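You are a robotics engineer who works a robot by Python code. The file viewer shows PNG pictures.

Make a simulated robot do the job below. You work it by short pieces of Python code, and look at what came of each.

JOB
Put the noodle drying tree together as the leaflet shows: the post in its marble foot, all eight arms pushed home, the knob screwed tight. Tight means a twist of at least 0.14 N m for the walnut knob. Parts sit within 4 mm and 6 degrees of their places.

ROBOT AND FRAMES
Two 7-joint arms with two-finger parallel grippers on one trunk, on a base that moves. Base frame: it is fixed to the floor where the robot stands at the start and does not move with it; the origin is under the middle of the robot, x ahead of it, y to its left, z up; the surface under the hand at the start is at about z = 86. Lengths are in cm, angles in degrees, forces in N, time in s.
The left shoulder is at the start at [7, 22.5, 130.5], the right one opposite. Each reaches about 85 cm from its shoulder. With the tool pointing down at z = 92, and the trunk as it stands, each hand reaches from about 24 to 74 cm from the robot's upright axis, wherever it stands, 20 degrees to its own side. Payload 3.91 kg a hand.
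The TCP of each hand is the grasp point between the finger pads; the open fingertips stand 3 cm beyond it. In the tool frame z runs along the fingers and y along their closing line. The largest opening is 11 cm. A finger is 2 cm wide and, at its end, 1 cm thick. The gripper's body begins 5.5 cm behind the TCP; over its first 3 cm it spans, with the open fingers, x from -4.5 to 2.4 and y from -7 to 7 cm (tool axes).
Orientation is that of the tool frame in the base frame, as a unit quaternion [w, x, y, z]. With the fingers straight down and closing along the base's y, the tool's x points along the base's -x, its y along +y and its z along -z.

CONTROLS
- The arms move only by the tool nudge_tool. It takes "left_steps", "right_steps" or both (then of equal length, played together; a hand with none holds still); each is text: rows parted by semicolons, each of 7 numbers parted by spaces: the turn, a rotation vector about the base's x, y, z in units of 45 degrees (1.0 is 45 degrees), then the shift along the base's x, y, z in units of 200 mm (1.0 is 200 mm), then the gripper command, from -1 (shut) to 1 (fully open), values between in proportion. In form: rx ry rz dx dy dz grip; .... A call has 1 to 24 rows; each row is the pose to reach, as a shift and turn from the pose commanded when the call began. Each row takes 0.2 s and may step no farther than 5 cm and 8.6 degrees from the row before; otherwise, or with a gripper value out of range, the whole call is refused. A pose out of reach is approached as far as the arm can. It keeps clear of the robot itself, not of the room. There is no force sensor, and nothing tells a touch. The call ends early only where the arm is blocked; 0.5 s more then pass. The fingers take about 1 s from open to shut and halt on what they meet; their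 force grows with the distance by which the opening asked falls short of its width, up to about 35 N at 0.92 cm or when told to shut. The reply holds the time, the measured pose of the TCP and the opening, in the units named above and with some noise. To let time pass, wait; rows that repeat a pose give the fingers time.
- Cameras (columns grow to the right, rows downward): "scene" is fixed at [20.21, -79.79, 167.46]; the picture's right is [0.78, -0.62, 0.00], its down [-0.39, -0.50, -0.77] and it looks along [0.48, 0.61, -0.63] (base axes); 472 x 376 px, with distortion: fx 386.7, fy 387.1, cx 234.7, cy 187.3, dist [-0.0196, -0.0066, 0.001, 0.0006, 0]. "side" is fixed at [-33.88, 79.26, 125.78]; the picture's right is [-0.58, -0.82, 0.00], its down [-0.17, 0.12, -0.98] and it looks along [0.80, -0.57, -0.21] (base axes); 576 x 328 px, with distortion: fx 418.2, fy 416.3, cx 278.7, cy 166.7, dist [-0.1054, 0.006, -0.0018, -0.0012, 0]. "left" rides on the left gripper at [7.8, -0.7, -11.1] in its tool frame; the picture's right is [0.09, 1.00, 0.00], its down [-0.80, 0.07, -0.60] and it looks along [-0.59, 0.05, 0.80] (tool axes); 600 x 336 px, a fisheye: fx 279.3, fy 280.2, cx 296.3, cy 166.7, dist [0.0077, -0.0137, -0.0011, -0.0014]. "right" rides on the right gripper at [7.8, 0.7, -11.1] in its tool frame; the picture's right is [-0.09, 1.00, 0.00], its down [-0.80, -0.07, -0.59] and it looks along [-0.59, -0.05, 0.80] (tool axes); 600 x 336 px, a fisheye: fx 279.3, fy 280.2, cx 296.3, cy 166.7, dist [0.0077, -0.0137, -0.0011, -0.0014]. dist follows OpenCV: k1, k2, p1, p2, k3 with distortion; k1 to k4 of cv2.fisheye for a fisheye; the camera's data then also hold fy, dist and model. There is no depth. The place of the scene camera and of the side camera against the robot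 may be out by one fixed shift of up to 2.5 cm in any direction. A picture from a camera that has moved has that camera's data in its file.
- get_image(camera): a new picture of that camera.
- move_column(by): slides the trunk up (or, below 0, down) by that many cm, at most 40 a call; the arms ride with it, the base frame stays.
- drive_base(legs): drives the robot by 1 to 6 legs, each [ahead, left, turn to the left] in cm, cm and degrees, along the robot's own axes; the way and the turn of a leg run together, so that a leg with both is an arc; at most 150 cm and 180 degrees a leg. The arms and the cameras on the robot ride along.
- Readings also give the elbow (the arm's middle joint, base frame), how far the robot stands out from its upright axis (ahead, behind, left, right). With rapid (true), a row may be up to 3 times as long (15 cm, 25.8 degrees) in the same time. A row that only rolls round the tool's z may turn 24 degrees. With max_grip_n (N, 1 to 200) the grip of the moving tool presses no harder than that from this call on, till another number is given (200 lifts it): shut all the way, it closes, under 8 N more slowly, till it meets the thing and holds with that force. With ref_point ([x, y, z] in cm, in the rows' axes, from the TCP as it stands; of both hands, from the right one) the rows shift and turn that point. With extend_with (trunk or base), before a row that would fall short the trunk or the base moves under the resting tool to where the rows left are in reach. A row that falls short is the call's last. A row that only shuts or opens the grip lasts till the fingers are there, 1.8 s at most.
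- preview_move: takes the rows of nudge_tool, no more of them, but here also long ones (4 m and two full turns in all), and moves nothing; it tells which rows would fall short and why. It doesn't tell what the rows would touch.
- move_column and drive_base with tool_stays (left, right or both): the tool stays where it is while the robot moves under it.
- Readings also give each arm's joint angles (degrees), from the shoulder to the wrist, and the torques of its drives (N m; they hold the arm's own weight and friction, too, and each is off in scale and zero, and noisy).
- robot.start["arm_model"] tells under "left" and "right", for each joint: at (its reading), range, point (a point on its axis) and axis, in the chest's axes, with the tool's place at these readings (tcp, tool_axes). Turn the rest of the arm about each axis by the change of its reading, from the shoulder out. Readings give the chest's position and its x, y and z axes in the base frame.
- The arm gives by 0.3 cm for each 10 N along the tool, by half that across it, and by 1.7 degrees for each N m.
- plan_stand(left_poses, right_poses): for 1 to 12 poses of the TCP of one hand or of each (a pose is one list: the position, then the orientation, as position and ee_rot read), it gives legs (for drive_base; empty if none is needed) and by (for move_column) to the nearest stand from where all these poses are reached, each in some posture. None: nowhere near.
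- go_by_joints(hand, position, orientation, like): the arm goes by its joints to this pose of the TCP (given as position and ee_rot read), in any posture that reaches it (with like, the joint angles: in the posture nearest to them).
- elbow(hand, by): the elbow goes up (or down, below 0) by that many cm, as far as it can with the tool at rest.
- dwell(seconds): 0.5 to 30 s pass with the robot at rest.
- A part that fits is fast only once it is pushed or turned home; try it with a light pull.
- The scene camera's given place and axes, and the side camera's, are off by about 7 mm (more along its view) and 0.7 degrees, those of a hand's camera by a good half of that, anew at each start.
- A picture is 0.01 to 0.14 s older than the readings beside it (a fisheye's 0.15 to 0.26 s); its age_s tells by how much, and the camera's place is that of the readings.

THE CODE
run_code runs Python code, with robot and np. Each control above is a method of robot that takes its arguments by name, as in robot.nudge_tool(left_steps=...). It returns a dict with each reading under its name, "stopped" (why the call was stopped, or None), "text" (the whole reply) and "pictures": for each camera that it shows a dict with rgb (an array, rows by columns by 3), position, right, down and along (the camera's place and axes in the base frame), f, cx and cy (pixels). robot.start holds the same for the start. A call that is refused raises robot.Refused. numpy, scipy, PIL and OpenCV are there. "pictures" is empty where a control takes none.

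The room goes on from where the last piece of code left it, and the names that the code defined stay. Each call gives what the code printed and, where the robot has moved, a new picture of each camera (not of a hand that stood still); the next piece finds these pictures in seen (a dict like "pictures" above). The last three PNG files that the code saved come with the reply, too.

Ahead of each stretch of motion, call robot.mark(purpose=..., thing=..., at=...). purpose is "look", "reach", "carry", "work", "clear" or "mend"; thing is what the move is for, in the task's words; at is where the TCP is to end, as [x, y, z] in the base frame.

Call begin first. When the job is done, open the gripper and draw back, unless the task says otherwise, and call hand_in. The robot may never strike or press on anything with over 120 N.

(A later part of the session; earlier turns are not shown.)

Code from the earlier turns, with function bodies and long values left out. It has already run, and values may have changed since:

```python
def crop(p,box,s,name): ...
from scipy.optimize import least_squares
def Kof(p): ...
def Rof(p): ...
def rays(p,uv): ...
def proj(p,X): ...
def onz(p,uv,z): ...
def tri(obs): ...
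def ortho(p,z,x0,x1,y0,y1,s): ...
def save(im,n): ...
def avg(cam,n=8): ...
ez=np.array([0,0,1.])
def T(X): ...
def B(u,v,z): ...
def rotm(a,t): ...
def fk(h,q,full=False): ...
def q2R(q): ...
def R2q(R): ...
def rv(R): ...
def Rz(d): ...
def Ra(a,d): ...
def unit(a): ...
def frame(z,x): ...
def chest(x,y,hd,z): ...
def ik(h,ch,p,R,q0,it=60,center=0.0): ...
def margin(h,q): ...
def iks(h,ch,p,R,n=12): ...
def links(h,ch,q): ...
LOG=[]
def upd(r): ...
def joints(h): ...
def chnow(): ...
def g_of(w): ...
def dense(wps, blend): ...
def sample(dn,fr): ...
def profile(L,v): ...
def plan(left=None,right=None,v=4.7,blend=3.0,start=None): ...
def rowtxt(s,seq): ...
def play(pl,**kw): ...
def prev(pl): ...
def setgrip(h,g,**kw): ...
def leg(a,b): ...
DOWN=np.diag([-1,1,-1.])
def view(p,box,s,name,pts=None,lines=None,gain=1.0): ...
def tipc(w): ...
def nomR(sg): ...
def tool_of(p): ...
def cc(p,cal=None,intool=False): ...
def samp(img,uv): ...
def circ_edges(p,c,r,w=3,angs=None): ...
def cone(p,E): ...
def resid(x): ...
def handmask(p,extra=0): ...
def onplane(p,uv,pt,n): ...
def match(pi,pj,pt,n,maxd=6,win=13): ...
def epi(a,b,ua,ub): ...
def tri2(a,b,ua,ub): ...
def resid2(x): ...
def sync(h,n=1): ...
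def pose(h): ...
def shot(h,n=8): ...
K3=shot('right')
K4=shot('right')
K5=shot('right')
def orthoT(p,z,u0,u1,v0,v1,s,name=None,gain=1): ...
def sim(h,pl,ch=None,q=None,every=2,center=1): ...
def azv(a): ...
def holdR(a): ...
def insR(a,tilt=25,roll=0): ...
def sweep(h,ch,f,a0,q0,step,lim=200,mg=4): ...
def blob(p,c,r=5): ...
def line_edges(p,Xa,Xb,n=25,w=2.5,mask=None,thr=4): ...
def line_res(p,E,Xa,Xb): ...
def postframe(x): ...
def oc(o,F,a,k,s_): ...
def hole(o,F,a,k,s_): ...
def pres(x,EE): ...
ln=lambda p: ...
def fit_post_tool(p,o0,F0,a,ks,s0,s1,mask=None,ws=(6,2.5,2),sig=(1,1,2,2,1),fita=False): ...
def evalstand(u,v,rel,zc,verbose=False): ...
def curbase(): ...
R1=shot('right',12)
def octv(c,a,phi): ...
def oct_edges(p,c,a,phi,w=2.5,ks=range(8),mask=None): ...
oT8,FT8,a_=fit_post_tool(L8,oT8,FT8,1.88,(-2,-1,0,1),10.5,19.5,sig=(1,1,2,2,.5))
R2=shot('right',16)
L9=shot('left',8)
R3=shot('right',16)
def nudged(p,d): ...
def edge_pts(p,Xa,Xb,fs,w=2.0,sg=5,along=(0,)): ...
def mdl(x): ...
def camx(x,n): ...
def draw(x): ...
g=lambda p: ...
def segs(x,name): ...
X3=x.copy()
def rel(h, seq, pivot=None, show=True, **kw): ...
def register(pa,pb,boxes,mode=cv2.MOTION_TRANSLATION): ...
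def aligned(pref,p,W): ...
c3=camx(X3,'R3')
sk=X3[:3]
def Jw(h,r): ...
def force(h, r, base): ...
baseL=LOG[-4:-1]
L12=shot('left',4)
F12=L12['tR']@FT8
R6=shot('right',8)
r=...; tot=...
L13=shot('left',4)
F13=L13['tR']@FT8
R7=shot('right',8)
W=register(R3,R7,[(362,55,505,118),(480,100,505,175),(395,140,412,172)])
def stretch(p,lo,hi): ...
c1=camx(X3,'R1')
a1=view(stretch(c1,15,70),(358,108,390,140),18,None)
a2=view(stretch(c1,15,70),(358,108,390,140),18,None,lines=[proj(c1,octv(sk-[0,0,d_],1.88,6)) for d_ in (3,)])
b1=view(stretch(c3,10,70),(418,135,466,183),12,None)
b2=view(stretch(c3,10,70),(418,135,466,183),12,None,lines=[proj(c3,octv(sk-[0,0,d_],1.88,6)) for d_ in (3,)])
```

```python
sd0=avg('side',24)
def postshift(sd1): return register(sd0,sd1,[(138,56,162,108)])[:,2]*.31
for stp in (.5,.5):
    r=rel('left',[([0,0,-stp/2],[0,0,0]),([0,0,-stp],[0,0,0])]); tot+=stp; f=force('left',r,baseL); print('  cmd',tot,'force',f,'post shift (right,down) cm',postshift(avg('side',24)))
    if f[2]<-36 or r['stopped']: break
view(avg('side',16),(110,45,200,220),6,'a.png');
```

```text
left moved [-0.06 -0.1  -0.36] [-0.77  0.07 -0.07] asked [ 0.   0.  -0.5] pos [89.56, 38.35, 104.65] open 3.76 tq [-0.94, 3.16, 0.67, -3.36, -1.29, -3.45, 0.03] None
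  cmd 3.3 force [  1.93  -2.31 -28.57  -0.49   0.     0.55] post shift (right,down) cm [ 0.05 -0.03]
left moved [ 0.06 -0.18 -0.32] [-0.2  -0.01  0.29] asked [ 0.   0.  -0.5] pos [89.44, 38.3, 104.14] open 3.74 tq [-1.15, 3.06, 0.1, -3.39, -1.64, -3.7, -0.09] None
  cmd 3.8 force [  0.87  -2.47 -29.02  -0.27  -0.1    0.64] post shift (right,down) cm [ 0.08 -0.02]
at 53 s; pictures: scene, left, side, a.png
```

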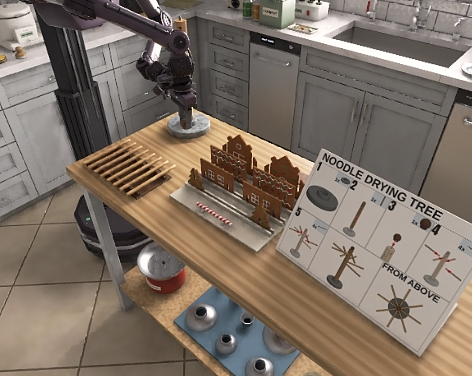

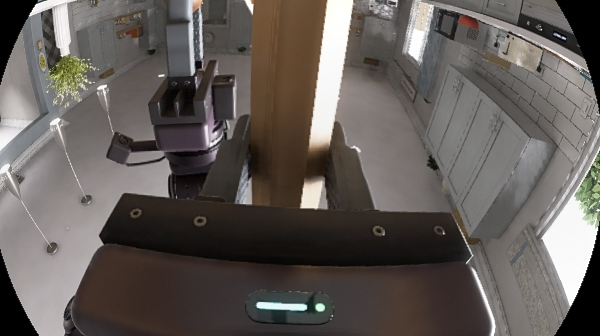

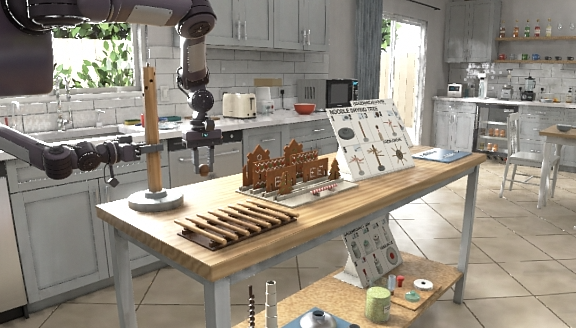

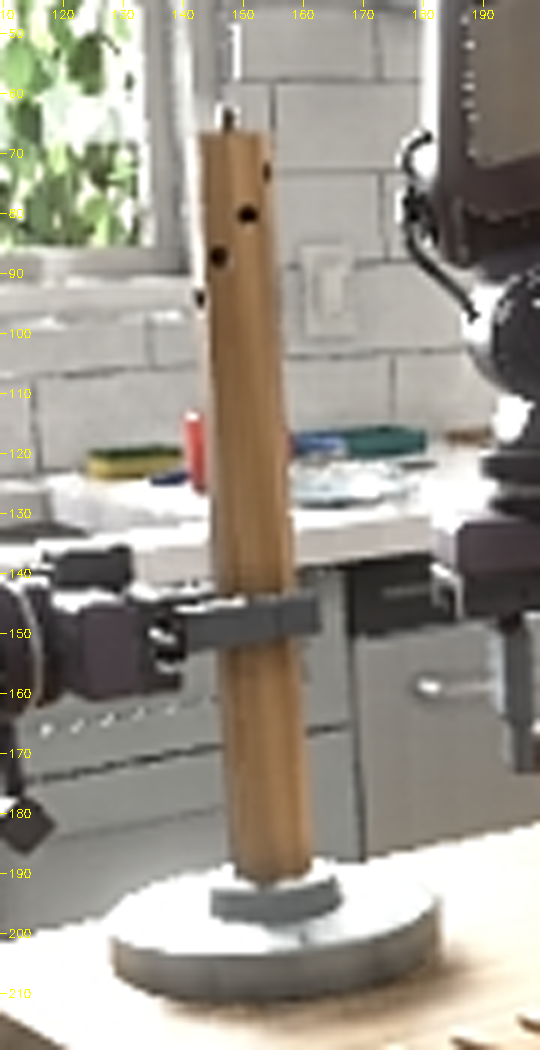

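```python
r=rel('left',[([0,0,.8],[0,0,0]),([0,0,1.6],[0,0,0]),([0,0,2.1],[0,0,0])]); f=force('left',r,baseL); print('force',f,'post shift',postshift(avg('side',24)))
if f[2]<5:
    r=rel('left',[([0,0,.2],[0,0,0]),([0,0,.4],[0,0,0])]); f=force('left',r,baseL); print('force',f,'post shift',postshift(avg('side',24)))
sd1=avg('side',24); print('foot shift',register(sd0,sd1,[(124,196,187,215)])[:,2]*.31)
```

```text
left moved [0.09 0.14 0.74] [ 1.53  0.08 -0.2 ] asked [0.  0.  2.1] pos [89.53, 38.41, 105.05] open 3.77 tq [9.67, -2.22, 6.42, 8.44, 1.59, 1.21, -0.36] None
force [ 1.21  1.75  1.46  0.13 -0.34  0.39] post shift [-0.32 -0.77]
left moved [-0.05  0.01  0.56] [ 0.51 -0.07  0.02] asked [0.  0.  0.4] pos [89.58, 38.19, 105.45] open 3.77 tq [9.96, -2.38, 6.3, 8.35, 1.5, 1.42, -0.29] None
force [ 1.07  1.18  1.   -0.1  -0.3   0.28] post shift [-0.07 -1.38]
foot shift [-0.03 -0.01]
at 55 s; pictures: scene, left, side
```

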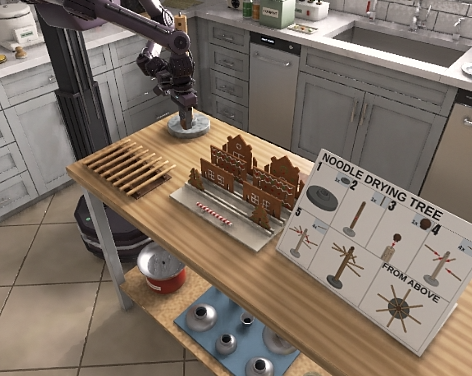

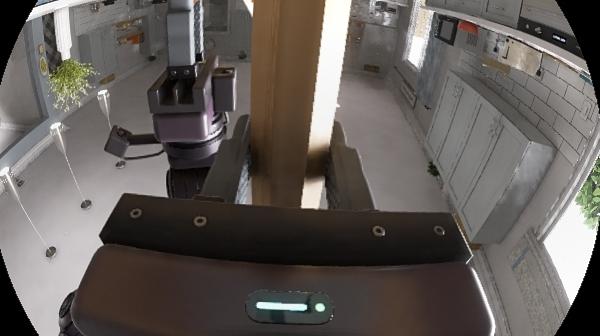

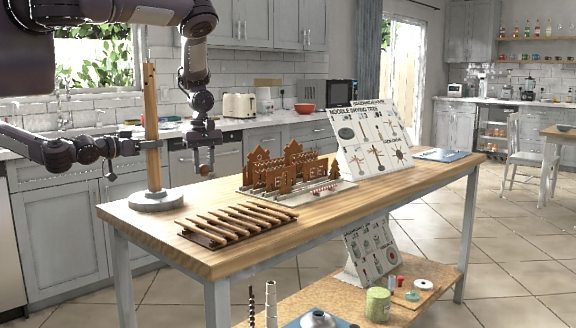

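```python
r=rel('left',[([0,0,-.7],[0,0,0]),([0,0,-1.4],[0,0,0]),([0,0,-1.8],[0,0,0])]); f=force('left',r,baseL); sd1=avg('side',24); print('force',f,'post shift',postshift(sd1))
L14=shot('left',8); print(L14['tp'],(L14['tR']@FT8)[:,2])
view(sd1,(130,52,170,100),18,'a.png'); sc=avg('scene',16); view(sc,(155,0,205,50),16,'b.png');
view(L9,(20,235,95,320),10,'c.png',gain=1.5);
```

```text
left moved [-0.02 -0.03 -1.27] [-0.89  0.02 -0.  ] asked [ 0.   0.  -1.8] pos [89.54, 38.36, 104.14] open 3.77 tq [5.19, -0.28, 3.35, 2.73, 0.08, -0.89, -0.05] None
force [  0.77  -1.66 -13.52  -0.36  -0.08   0.5 ] post shift [-0.02  0.01]
[ 89.54  38.41 104.13] [0.01 0.01 1.  ]
at 56 s; pictures: scene, left, side, a.png, b.png, c.png
```

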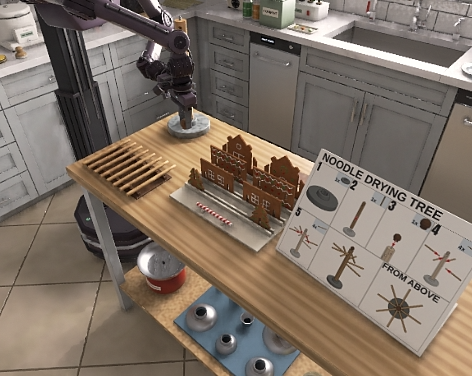

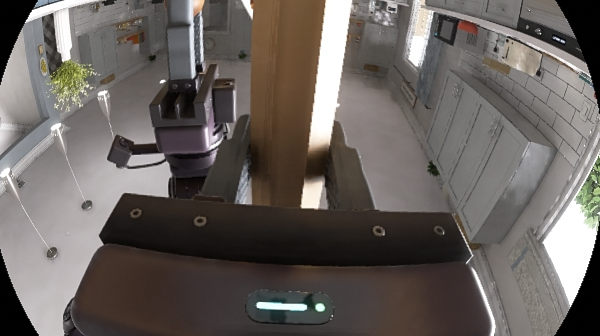

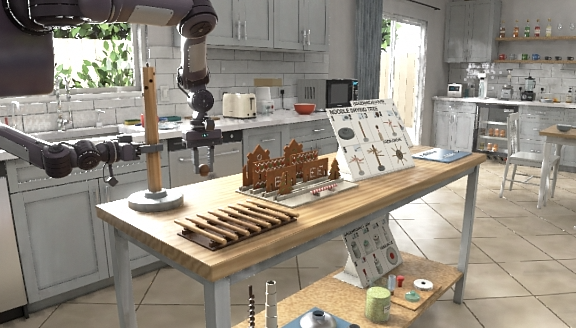

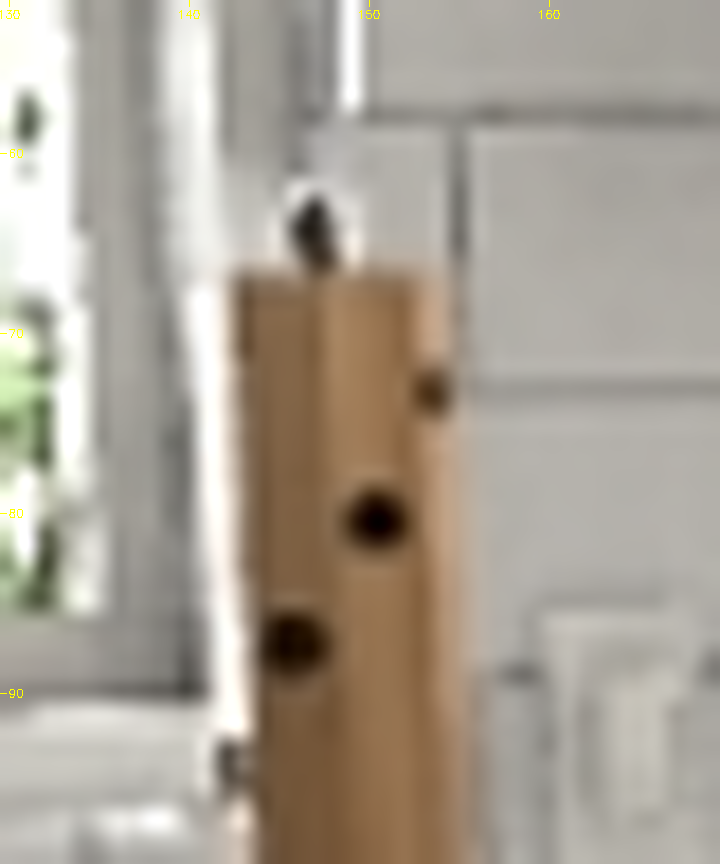

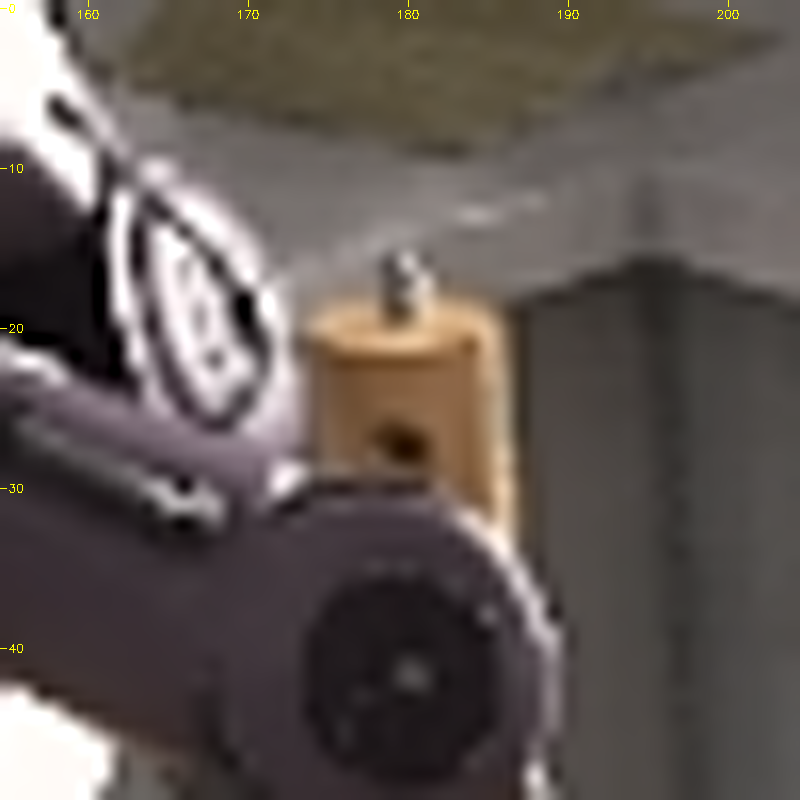

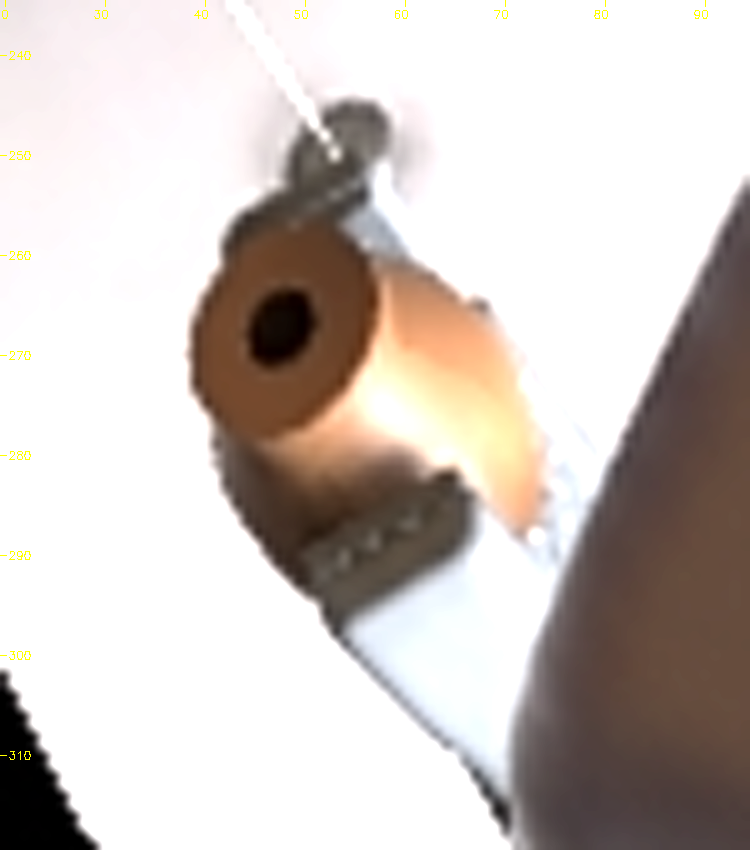

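```python
top=np.r_[89.55,37.55,87.0+40.55]
robot.mark(purpose='carry',thing='walnut knob',at=[89.6,37.6,131.5])
p,R=pose('right'); hov=top+[0,0,8.0]
pl=plan(right=[(np.r_[p[:2],127],Rz(45)@DOWN),(np.r_[(p[:2]+top[:2])/2,137],Rz(68)@DOWN),(hov,Rz(85)@DOWN)]); prev(pl); sim('right',pl,every=3); r=play(pl); print(r['text'])
N1=shot('right',12); view(N1,(220,40,380,200),7,'a.png',pts=proj(cc(N1),[top,top+[0,0,1.35]]),gain=1.2);
```

```text
13 rows; every row is in reach
0 e0.00 [  93   17 -123   67  -61   14   79] elb [ 15.  -9. 141.] wr [ 36. -25. 121.] tcp [ 36. -25. 102.]
3 e0.00 [ 108   20 -121   75  -71   23   58] elb [ 13.  -8. 148.] wr [ 36. -25. 133.] tcp [ 36. -25. 114.]
6 e0.00 [ 124   16 -124   74  -78   37   32] elb [ 14.  -5. 156.] wr [ 36. -25. 146.] tcp [ 36. -25. 127.]
9 e0.00 [ 138    6 -127   73  -79   53   14] elb [ 18.   0. 162.] wr [ 41. -19. 155.] tcp [ 41. -19. 136.]
12 e0.00 [ 140    2 -122   79  -72   54   12] elb [ 20.   2. 162.] wr [ 47. -14. 155.] tcp [ 47. -14. 136.]
right T [ 46.8  -13.9  135.58] err [0.2  0.32 0.03] [-0.01  0.04  0.25] open 3.38 q [ 142.     2.3 -123.3   82.2  -69.2   55.3   14.4] elb [ 20.57   2.49 162.91]
t: 58.6
left_position: [89.59, 38.18, 104.22]
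left_ee_rot: [0.519, 0.479, 0.519, -0.482]
left_opening: 3.77
left_joint angles: [14.8, 26.7, -77.4, 95.3, 52.7, -6.0, 26.1]
left_joint torques: [4.62, 0.64, 3.61, 2.62, 0.1, -0.99, -0.12]
left_elbow: [106.35, 83.97, 113.42]
right_position: [89.8, 37.9, 135.66]
right_ee_rot: [0.0, -0.677, 0.736, 0.001]
right_opening: 3.38
right_joint angles: [142.0, 2.3, -123.3, 82.2, -69.2, 55.3, 14.4]
right_joint torques: [14.49, 4.55, 3.49, -7.15, -0.1, 0.07, -0.1]
right_elbow: [60.97, 49.2, 162.91]
right joints allow a turn about the tool's z of: [160.0, -210.0]
trunk travel left (down, up): [-89.7, 4.3]
robot x, y, heading: [69.39, 82.27, -64.7]
stands out: [57.9, 26.5, 41.3, 29.2]
chest position: [69.51, 82.14, 140.07]
chest axes: [[0.4266, -0.9044, -0.0021], [0.9044, 0.4266, -0.0002], [0.0011, -0.0018, 1.0]]
at 59 s; pictures: scene, right, left, side, a.png
```

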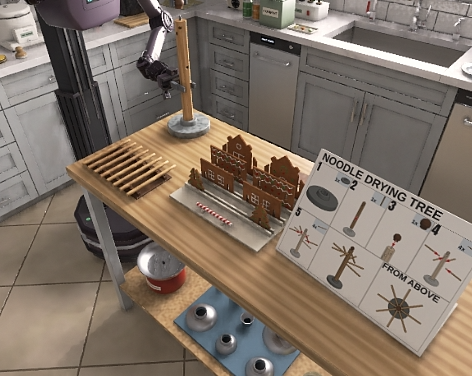

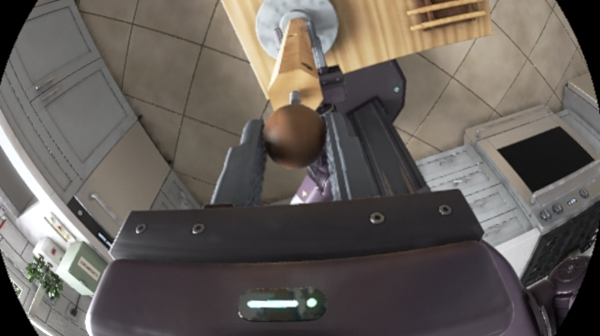

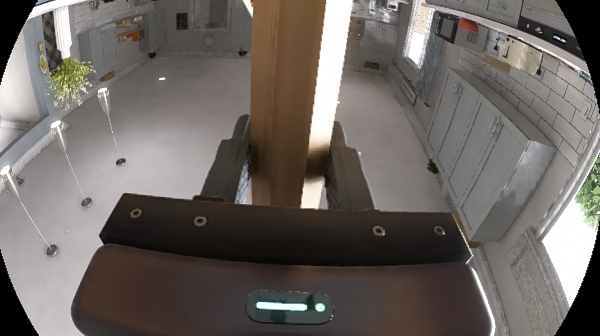

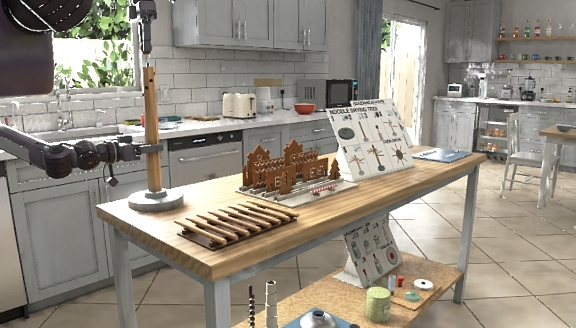

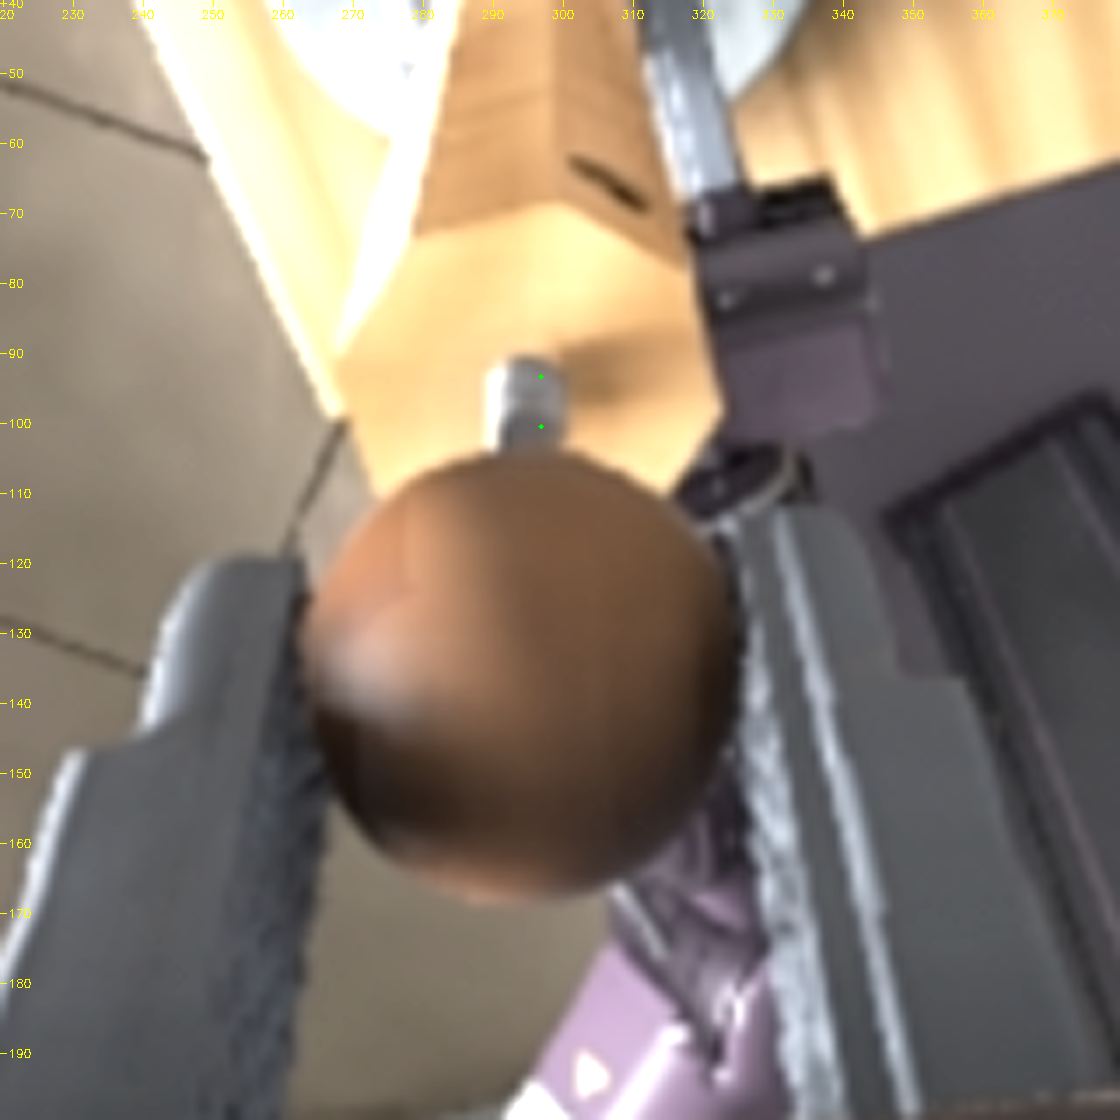

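```python
def roll(h,deg,dz=0,shift=(0,0,0),step=22,pivot_tool=None,**kw):
    # turn about the tool's z (positive: clockwise from above when pointing down)
    p,R=pose(h); fr=profile(abs(deg),step); seq=[]
    for f in fr: seq.append((np.array(shift)*f+[0,0,dz*f],R[:,2]*deg*f))
    return rel(h,seq,pivot=None if pivot_tool is None else p+R@np.array(pivot_tool),**kw)
def ball(p,c=(294,136),r=32):
    E=circ_edges(p,c,r,angs=np.r_[np.arange(25,156,3),np.arange(205,336,3)]); uv,ha,e=cone(p,E); q=cc(p,None,True)
    return uv,ha,e,q['position']+rays(q,uv)[0]*1.75/np.sin(ha)
print('K3',ball(K3,(294.5,142)))
for n,p in (('K4',K4),('K5',K5),('R1',R1),('R3',R3),('N1',N1)): print(n,ball(p))
r=roll('right',-172); print(joints('right'),r['text'].split('\n')[13])
N2=shot('right',12); view(N2,(220,40,380,200),7,'a.png',pts=proj(cc(N2),[top,top+[0,0,1.35]]),gain=1.2);
sd2=avg('side',24); view(sd2,(125,25,175,85),16,'b.png');
```

```text
K3 (array([294.61, 141.72]), np.float64(0.11908039020698148), np.float64(0.5100249266858647), array([0.2 , 0.04, 1.45]))
K4 (array([294.43, 136.2 ]), np.float64(0.1147491720904448), np.float64(0.31436418851215286), array([0.18, 0.02, 2.08]))
K5 (array([294.59, 136.3 ]), np.float64(0.11492728919624513), np.float64(0.5270063445853429), array([0.18, 0.03, 2.05]))
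R1 (array([294.5 , 136.25]), np.float64(0.11482090467298826), np.float64(0.21527287991388255), array([0.18, 0.03, 2.07]))
R3 (array([294.35, 135.95]), np.float64(0.11401037888113301), np.float64(0.45022774841504076), array([0.14, 0.01, 2.17]))
N1 (array([294.67, 135.66]), np.float64(0.11418567577355009), np.float64(0.45828679751026724), array([0.16, 0.03, 2.16]))
right moved [ 0.28 -0.22 -0.1 ] [ -0.12   0.05 171.94] asked [0. 0. 0.] pos [89.96, 37.64, 135.27] open 3.38 tq [14.23, 5.35, 2.19, -8.31, 0.13, 0.11, -0.02] None
[ 150.4   -1.7 -136.    86.8  -44.9   62.4 -143. ] right joints allow a turn about the tool's z of: [330.0, -40.0]
at 62 s; pictures: scene, right, left, side, a.png, b.png
```

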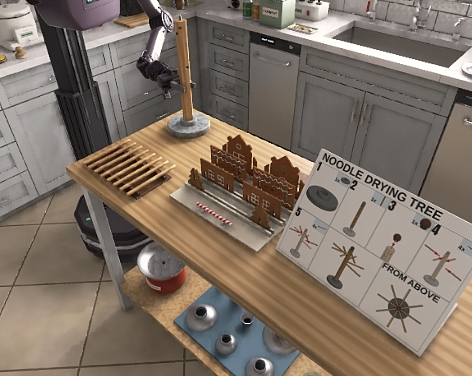

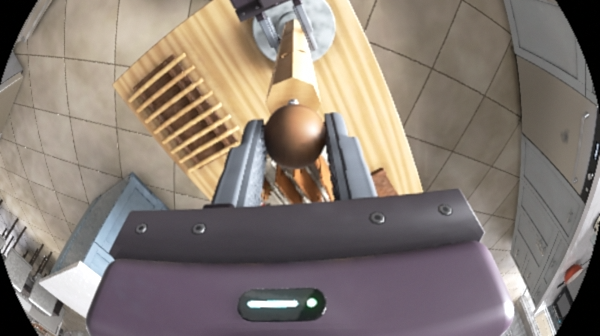

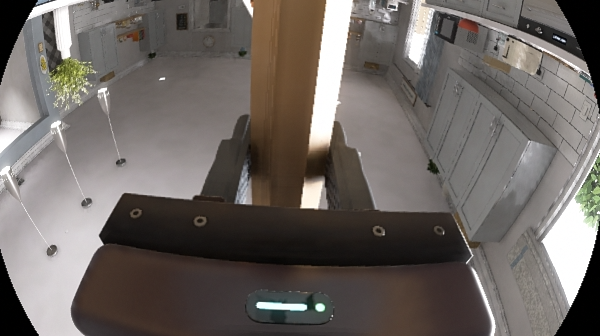

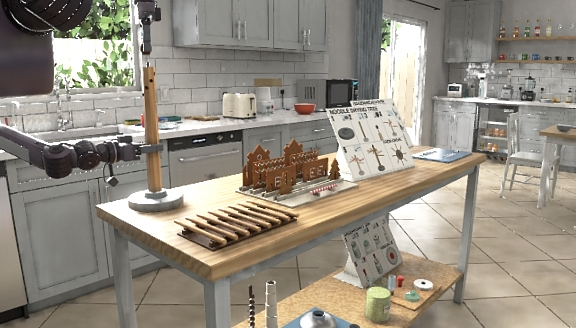

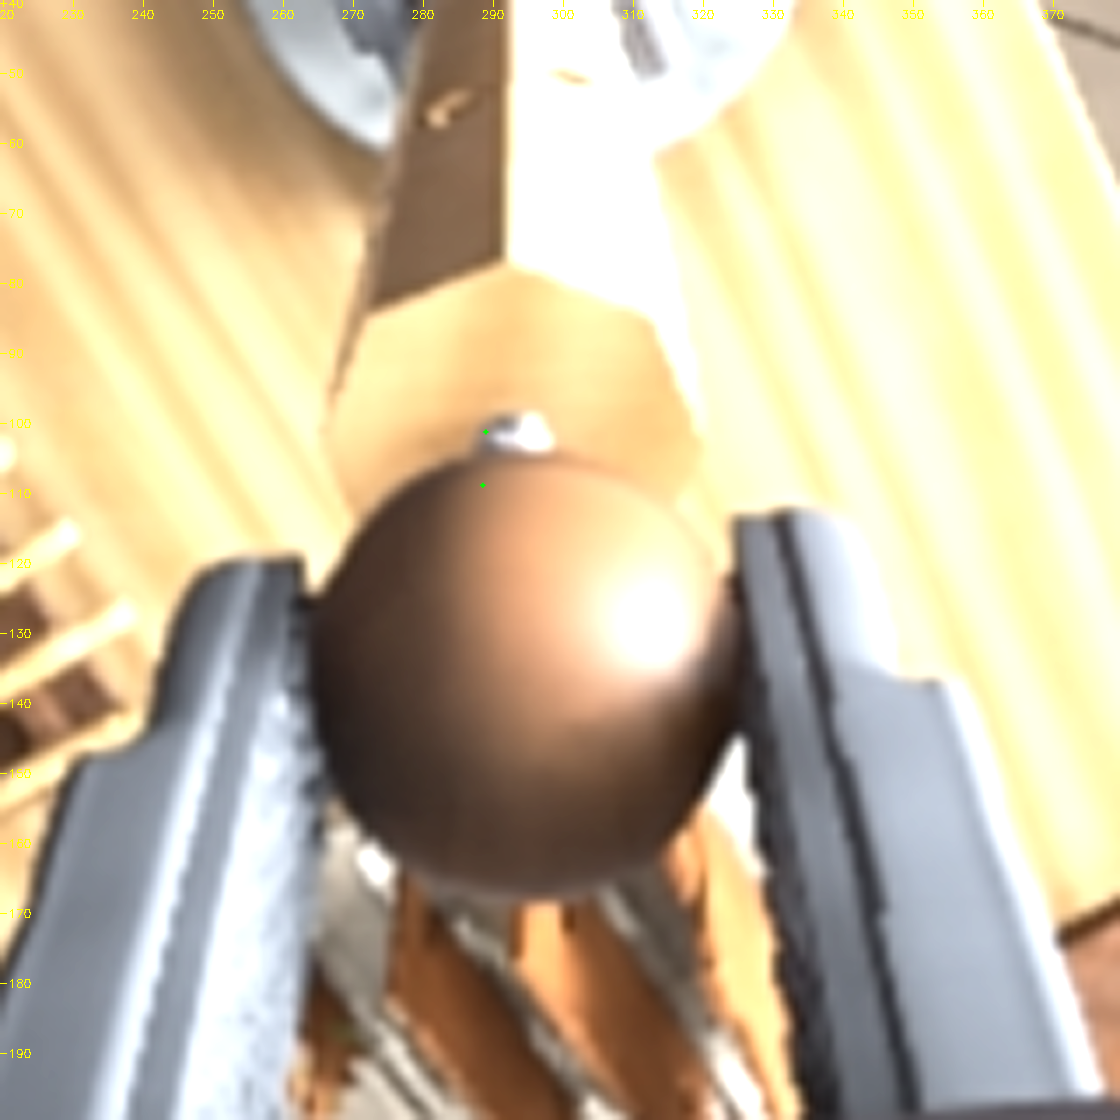

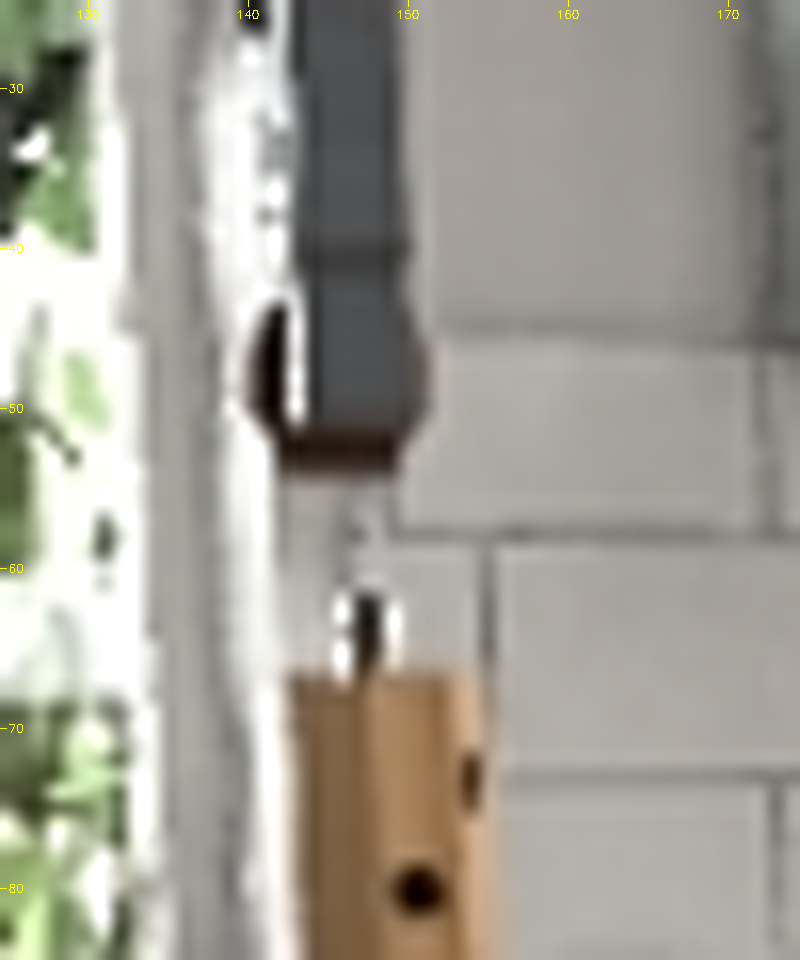

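```python
def fit_top(p,uvs,z=None):
    q=cc(p); V=onz(q,uvs,top[2]); c=V.mean(0)
    best=None
    def mk(x): return octv(np.r_[x[:3]],1.89,x[3])
    x=np.r_[top,5.]
    for it in range(2):
        P_=proj(q,mk(x)[:8]); idx=[np.argmin(np.linalg.norm(P_-u,axis=1)) for u in uvs]
        x=least_squares(lambda x:np.r_[(proj(q,mk(x)[idx])-uvs).ravel(),0 if z is None else (x[2]-z)/.1],x).x
    ks=[k for k in range(8) if k in idx and (k+1)%8 in idx]
    for it in range(2):
        V=mk(x); E=[edge_pts(q,V[k],V[k+1],np.linspace(.2,.8,8),w=1.8) for k in ks]
        rr=least_squares(lambda x:np.concatenate([line_res(q,e,mk(x)[k],mk(x)[k+1])/.3 for e,k in zip(E,ks)]+[(proj(q,mk(x)[idx])-uvs).ravel()/.7,[0 if z is None else (x[2]-z)/.1]]),x,loss='soft_l1'); x=rr.x
    return x,p['tR'].T@(x[:3]-p['tp']),q
u1=np.array([(298.3,68.3),(278.5,73.5),(267,91.5),(318,78.5),(323,98.5)]); u2=np.array([(292,77),(271.5,85),(265,102),(313,85.3),(320,103)])
ims=[]
for p,u in ((N1,u1),(N2,u2)):
    for z in (None,127.65):
        x,t,q=fit_top(p,u,z); print(z,x,t,'tool',p['tp'],p['tR'][:,2].round(4).tolist())
    ims.append(view(p,(250,55,340,125),6,None,lines=[proj(q,octv(x[:3],1.89,x[3]))]))
save(np.hstack(ims),'a.png'); print(ball(N2))
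# knob's hole in the right tool frame, from the left camera's picture
hb=blob(L9,(47.8,267.2),6.5); q=cc(L9); ctr=R2['tp']+R2['tR']@[.17,.03,2.1]; print(hb)
uvb=proj(q,ctr)[0]; print('ball centre predicted',uvb,'hole predicted',proj(q,ctr+R2['tR'][:,2]*1.8))
view(L9,(30,245,85,305),14,'b.png',pts=[uvb,hb],lines=[proj(q,[ctr+1.75*(np.cos(t)*unit(np.cross(ctr-q['position'],ez))+np.sin(t)*unit(np.cross(ctr-q['position'],np.cross(ctr-q['position'],ez)))) for t in np.linspace(0,6.3,40)]),proj(q,[ctr+R2['tR']@[1.1*np.cos(t),1.1*np.sin(t),1.8] for t in np.linspace(0,6.3,30)])]);
```

```text
None [ 89.67  37.66 127.54   4.51] [0.21 0.06 8.04] tool [ 89.75  37.87 135.58] [-0.0007, -0.0001, -1.0]
127.65 [ 89.67  37.64 127.6    4.52] [0.23 0.06 7.98] tool [ 89.75  37.87 135.58] [-0.0007, -0.0001, -1.0]
None [ 89.74  37.31 127.49   3.72] [-0.39 -0.23  7.99] tool [ 90.03  37.65 135.48] [0.0021, -0.0007, -1.0]
127.65 [ 89.74  37.34 127.58   3.64] [-0.36 -0.23  7.9 ] tool [ 90.03  37.65 135.48] [0.0021, -0.0007, -1.0]
(array([294.35, 135.7 ]), np.float64(0.1134670900539912), np.float64(0.5779782745411655), array([0.11, 0.01, 2.24]))
[ 47.67 267.29]
ball centre predicted [ 54.34 280.63] hole predicted [[ 44.81 269.1 ]]
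at 62 s; pictures: a.png, b.png
```

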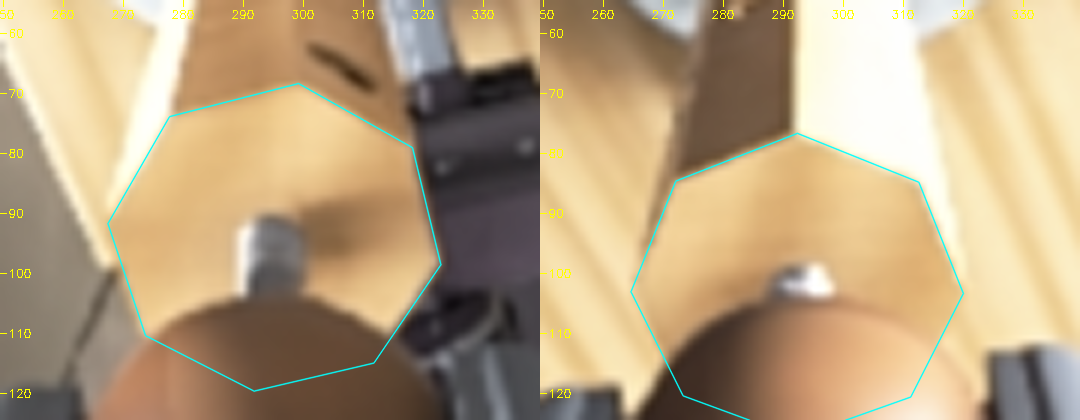

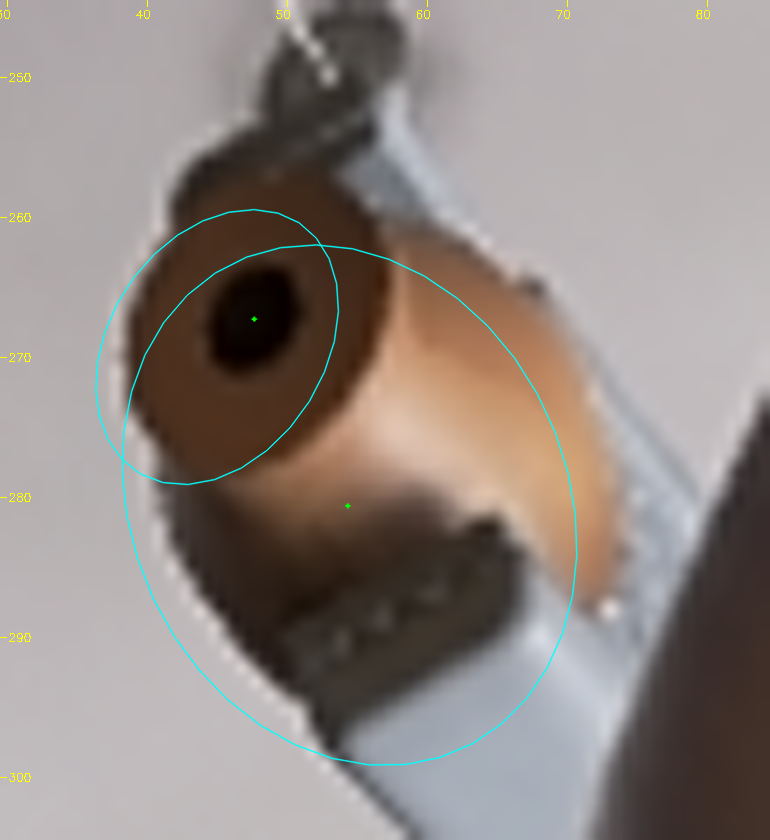

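```python
baseR=[LOG[-1]]
r=rel('right',[([-.2,-.25,-1.0],[0,0,0]),([-.32,-.36,-2.1],[0,0,0])]); baseR.append(r)
N3=shot('right',12); sd3=avg('side',24); sc3=avg('scene',24)
view(sd3,(130,40,170,80),20,'b.png'); view(sc3,(160,0,200,36),20,'c.png')
view(N3,(240,50,350,180),8,'a.png');
```

```text
right moved [-0.13 -0.33 -2.17] [ 0.05 -0.02 -0.03] asked [-0.32 -0.36 -2.1 ] pos [89.79, 37.24, 133.3] open 3.38 tq [15.24, 6.21, 2.73, -7.25, 0.07, -0.12, 0.05] None
at 62 s; pictures: scene, right, left, side, b.png, c.png, a.png
```

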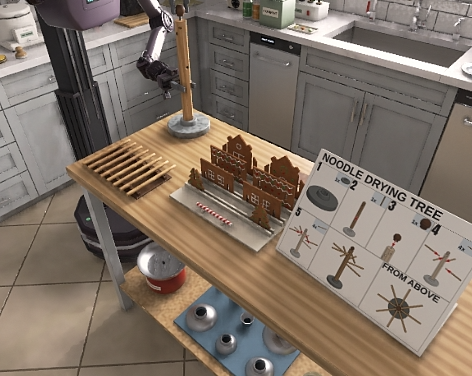

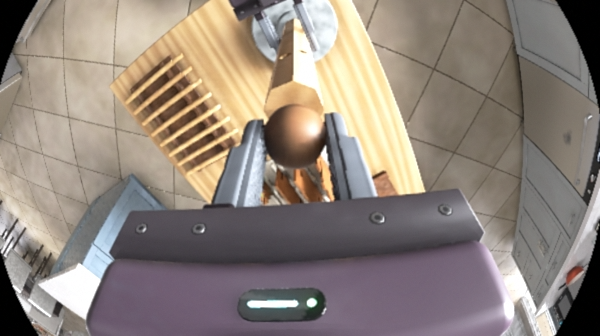

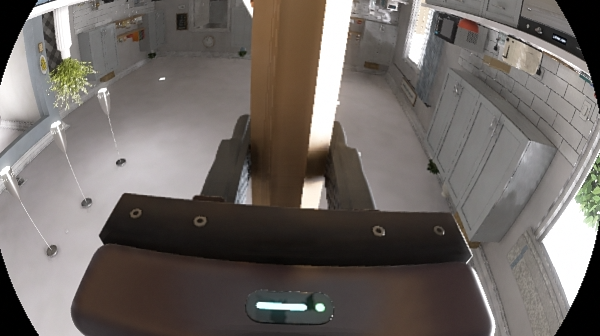

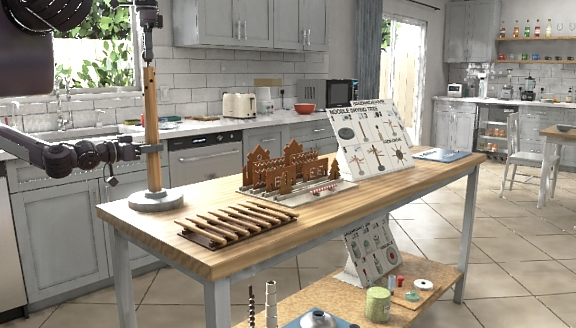

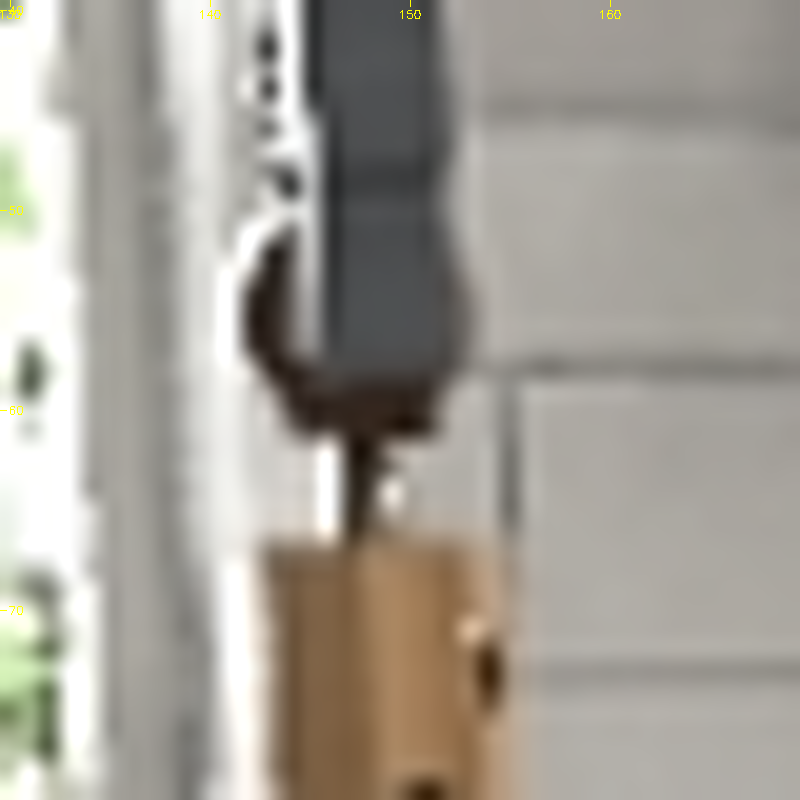

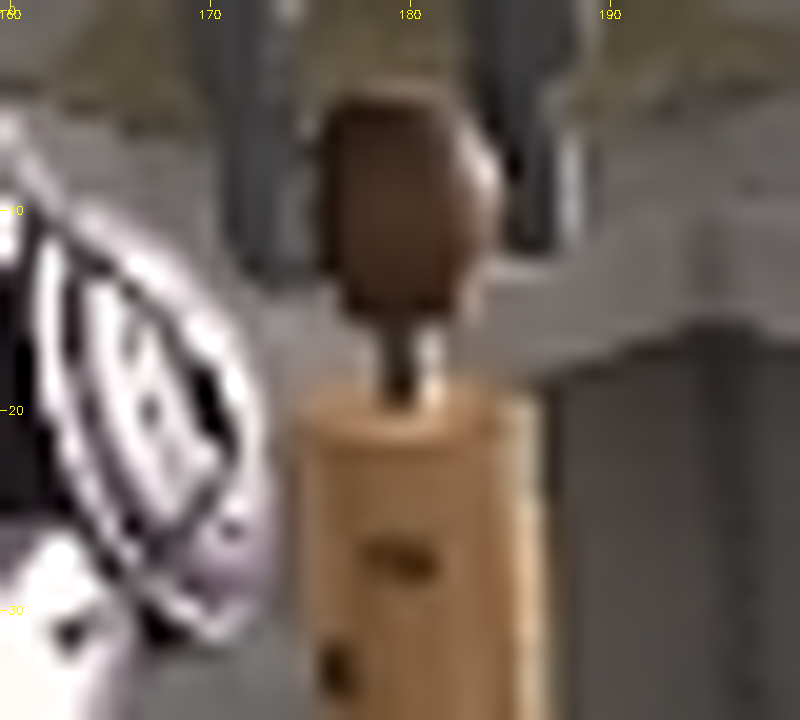

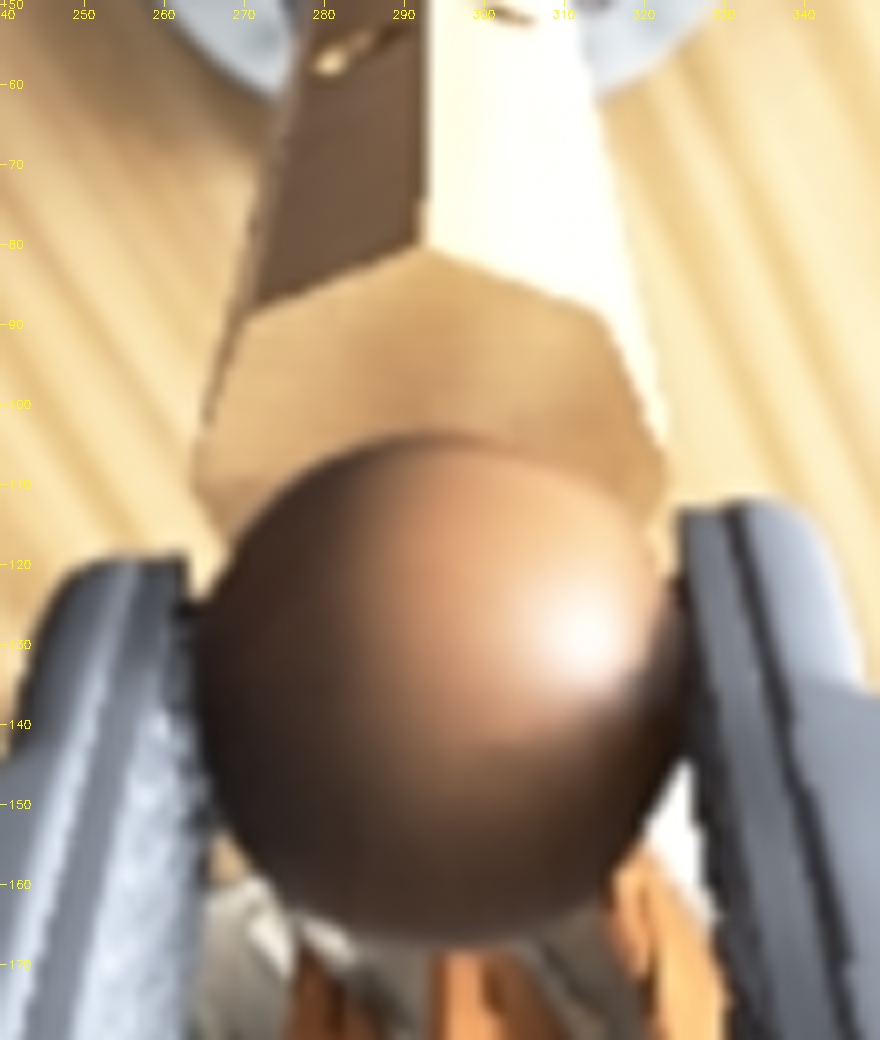

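```python
u3=np.array([(292.3,80.2),(270,89.3),(263,109),(314.8,89),(323,109)])
x,t,q=fit_top(N3,u3,127.6); kb=ball(N3)[3]; print(t,kb)
d=N3['tR']@np.r_[(t-kb)[:2],0]; print(d)
robot.mark(purpose='work',thing='walnut knob',at=[89.7,37.3,131.6])
d=d*.8
r=rel('right',[(d,[0,0,0]),(d+[0,0,-.3],[0,0,0]),(d+[0,0,-.6],[0,0,0])]); print(force('right',r,baseR))
N4=shot('right',12); sd4=avg('side',24); print(ball(N4))
view(sd4,(130,40,170,80),16,'b.png'); view(N4,(240,50,350,180),6,'a.png');
```

```text
[ 0.14 -0.14  5.66] [0.15 0.01 2.14]
[-0.15  0.02 -0.  ]
right moved [-0.25 -0.02 -0.53] [-0.08  0.04  0.09] asked [-0.12  0.01 -0.6 ] pos [89.42, 37.29, 132.7] open 3.38 tq [15.06, 6.08, 2.61, -8.05, -0.09, -0.05, -0.02] None
[-0.72 -0.03  1.22 -0.11  0.04  0.03]
(array([294.28, 136.1 ]), np.float64(0.11381518605781625), np.float64(0.4397610757527809), array([0.12, 0.01, 2.19]))
at 63 s; pictures: scene, right, left, side, b.png, a.png
```

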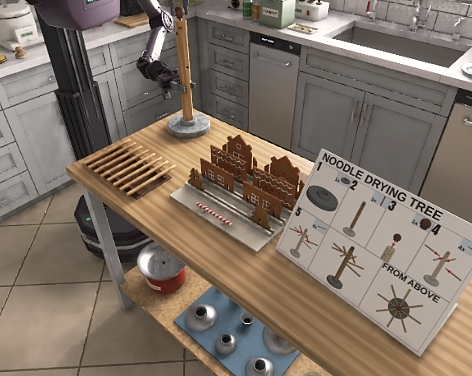

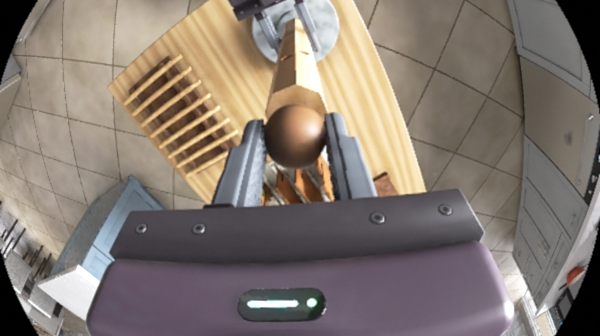

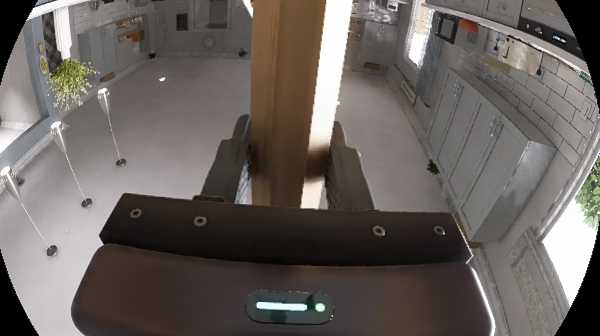

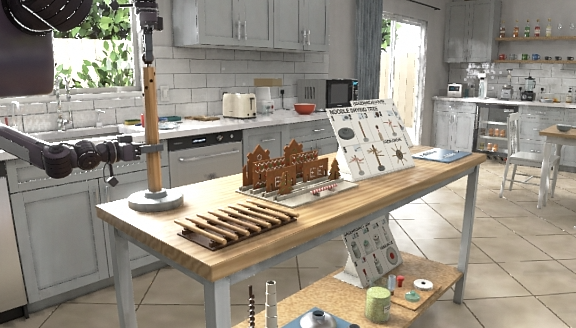

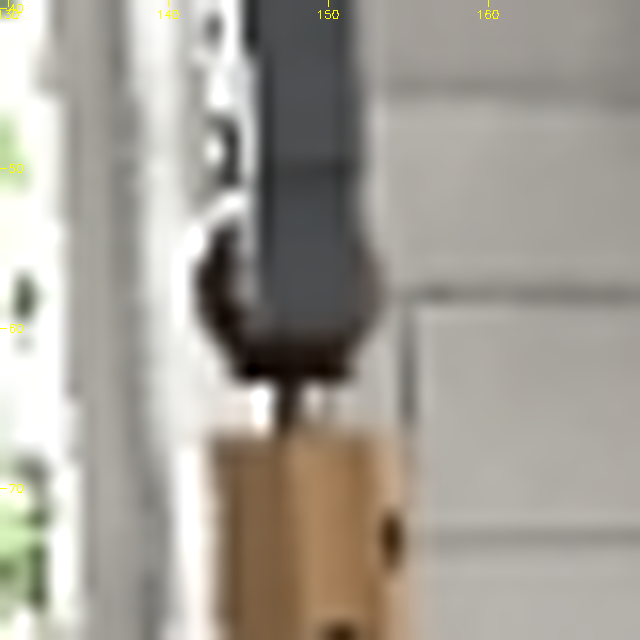

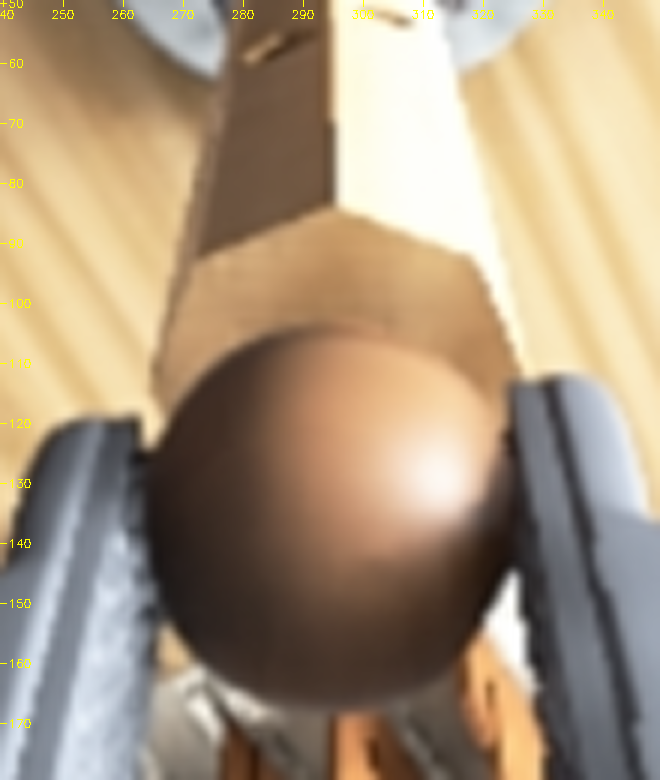

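```python
baseR.append(r)
def gap(sd):
    I=sd['rgb'].astype(float).mean(2); 
    a=I[55:75,145:146].mean(1); b=I[55:75,150:151].mean(1); return np.round(a).astype(int),np.round(b).astype(int)
for stp in (.35,.3,.3):
    r=rel('right',[([0,0,-stp/2],[0,0,0]),([0,0,-stp],[0,0,0])]); f=force('right',r,baseR); print(f)
    if f[2]<-3: break
N5=shot('right',12); sd5=avg('side',24); print(ball(N5))
view(sd5,(130,40,170,80),16,'b.png'); view(N5,(240,50,350,180),6,'a.png');
```

```text
right moved [-0.01  0.08 -0.29] [ 0.12  0.1  -0.06] asked [ 0.    0.   -0.35] pos [89.4, 37.35, 132.42] open 3.34 tq [14.59, 5.68, 2.26, -7.7, -0.19, -0.01, -0.03] None
[-0.77 -0.22 -0.26 -0.07  0.12  0.03]
right moved [-0.11 -0.02 -0.02] [-0.13 -0.1  -0.05] asked [ 0.   0.  -0.3] pos [89.4, 37.4, 132.42] open 3.31 tq [12.29, 4.61, 2.09, -6.06, -0.1, -0.02, -0.01] None
[-0.26  0.46 -5.72 -0.15  0.1   0.  ]
(array([294.22, 135.22]), np.float64(0.1139769762852429), np.float64(0.39315061636958526), array([0.17, 0.01, 2.19]))
at 65 s; pictures: scene, right, left, side, b.png, a.png
```

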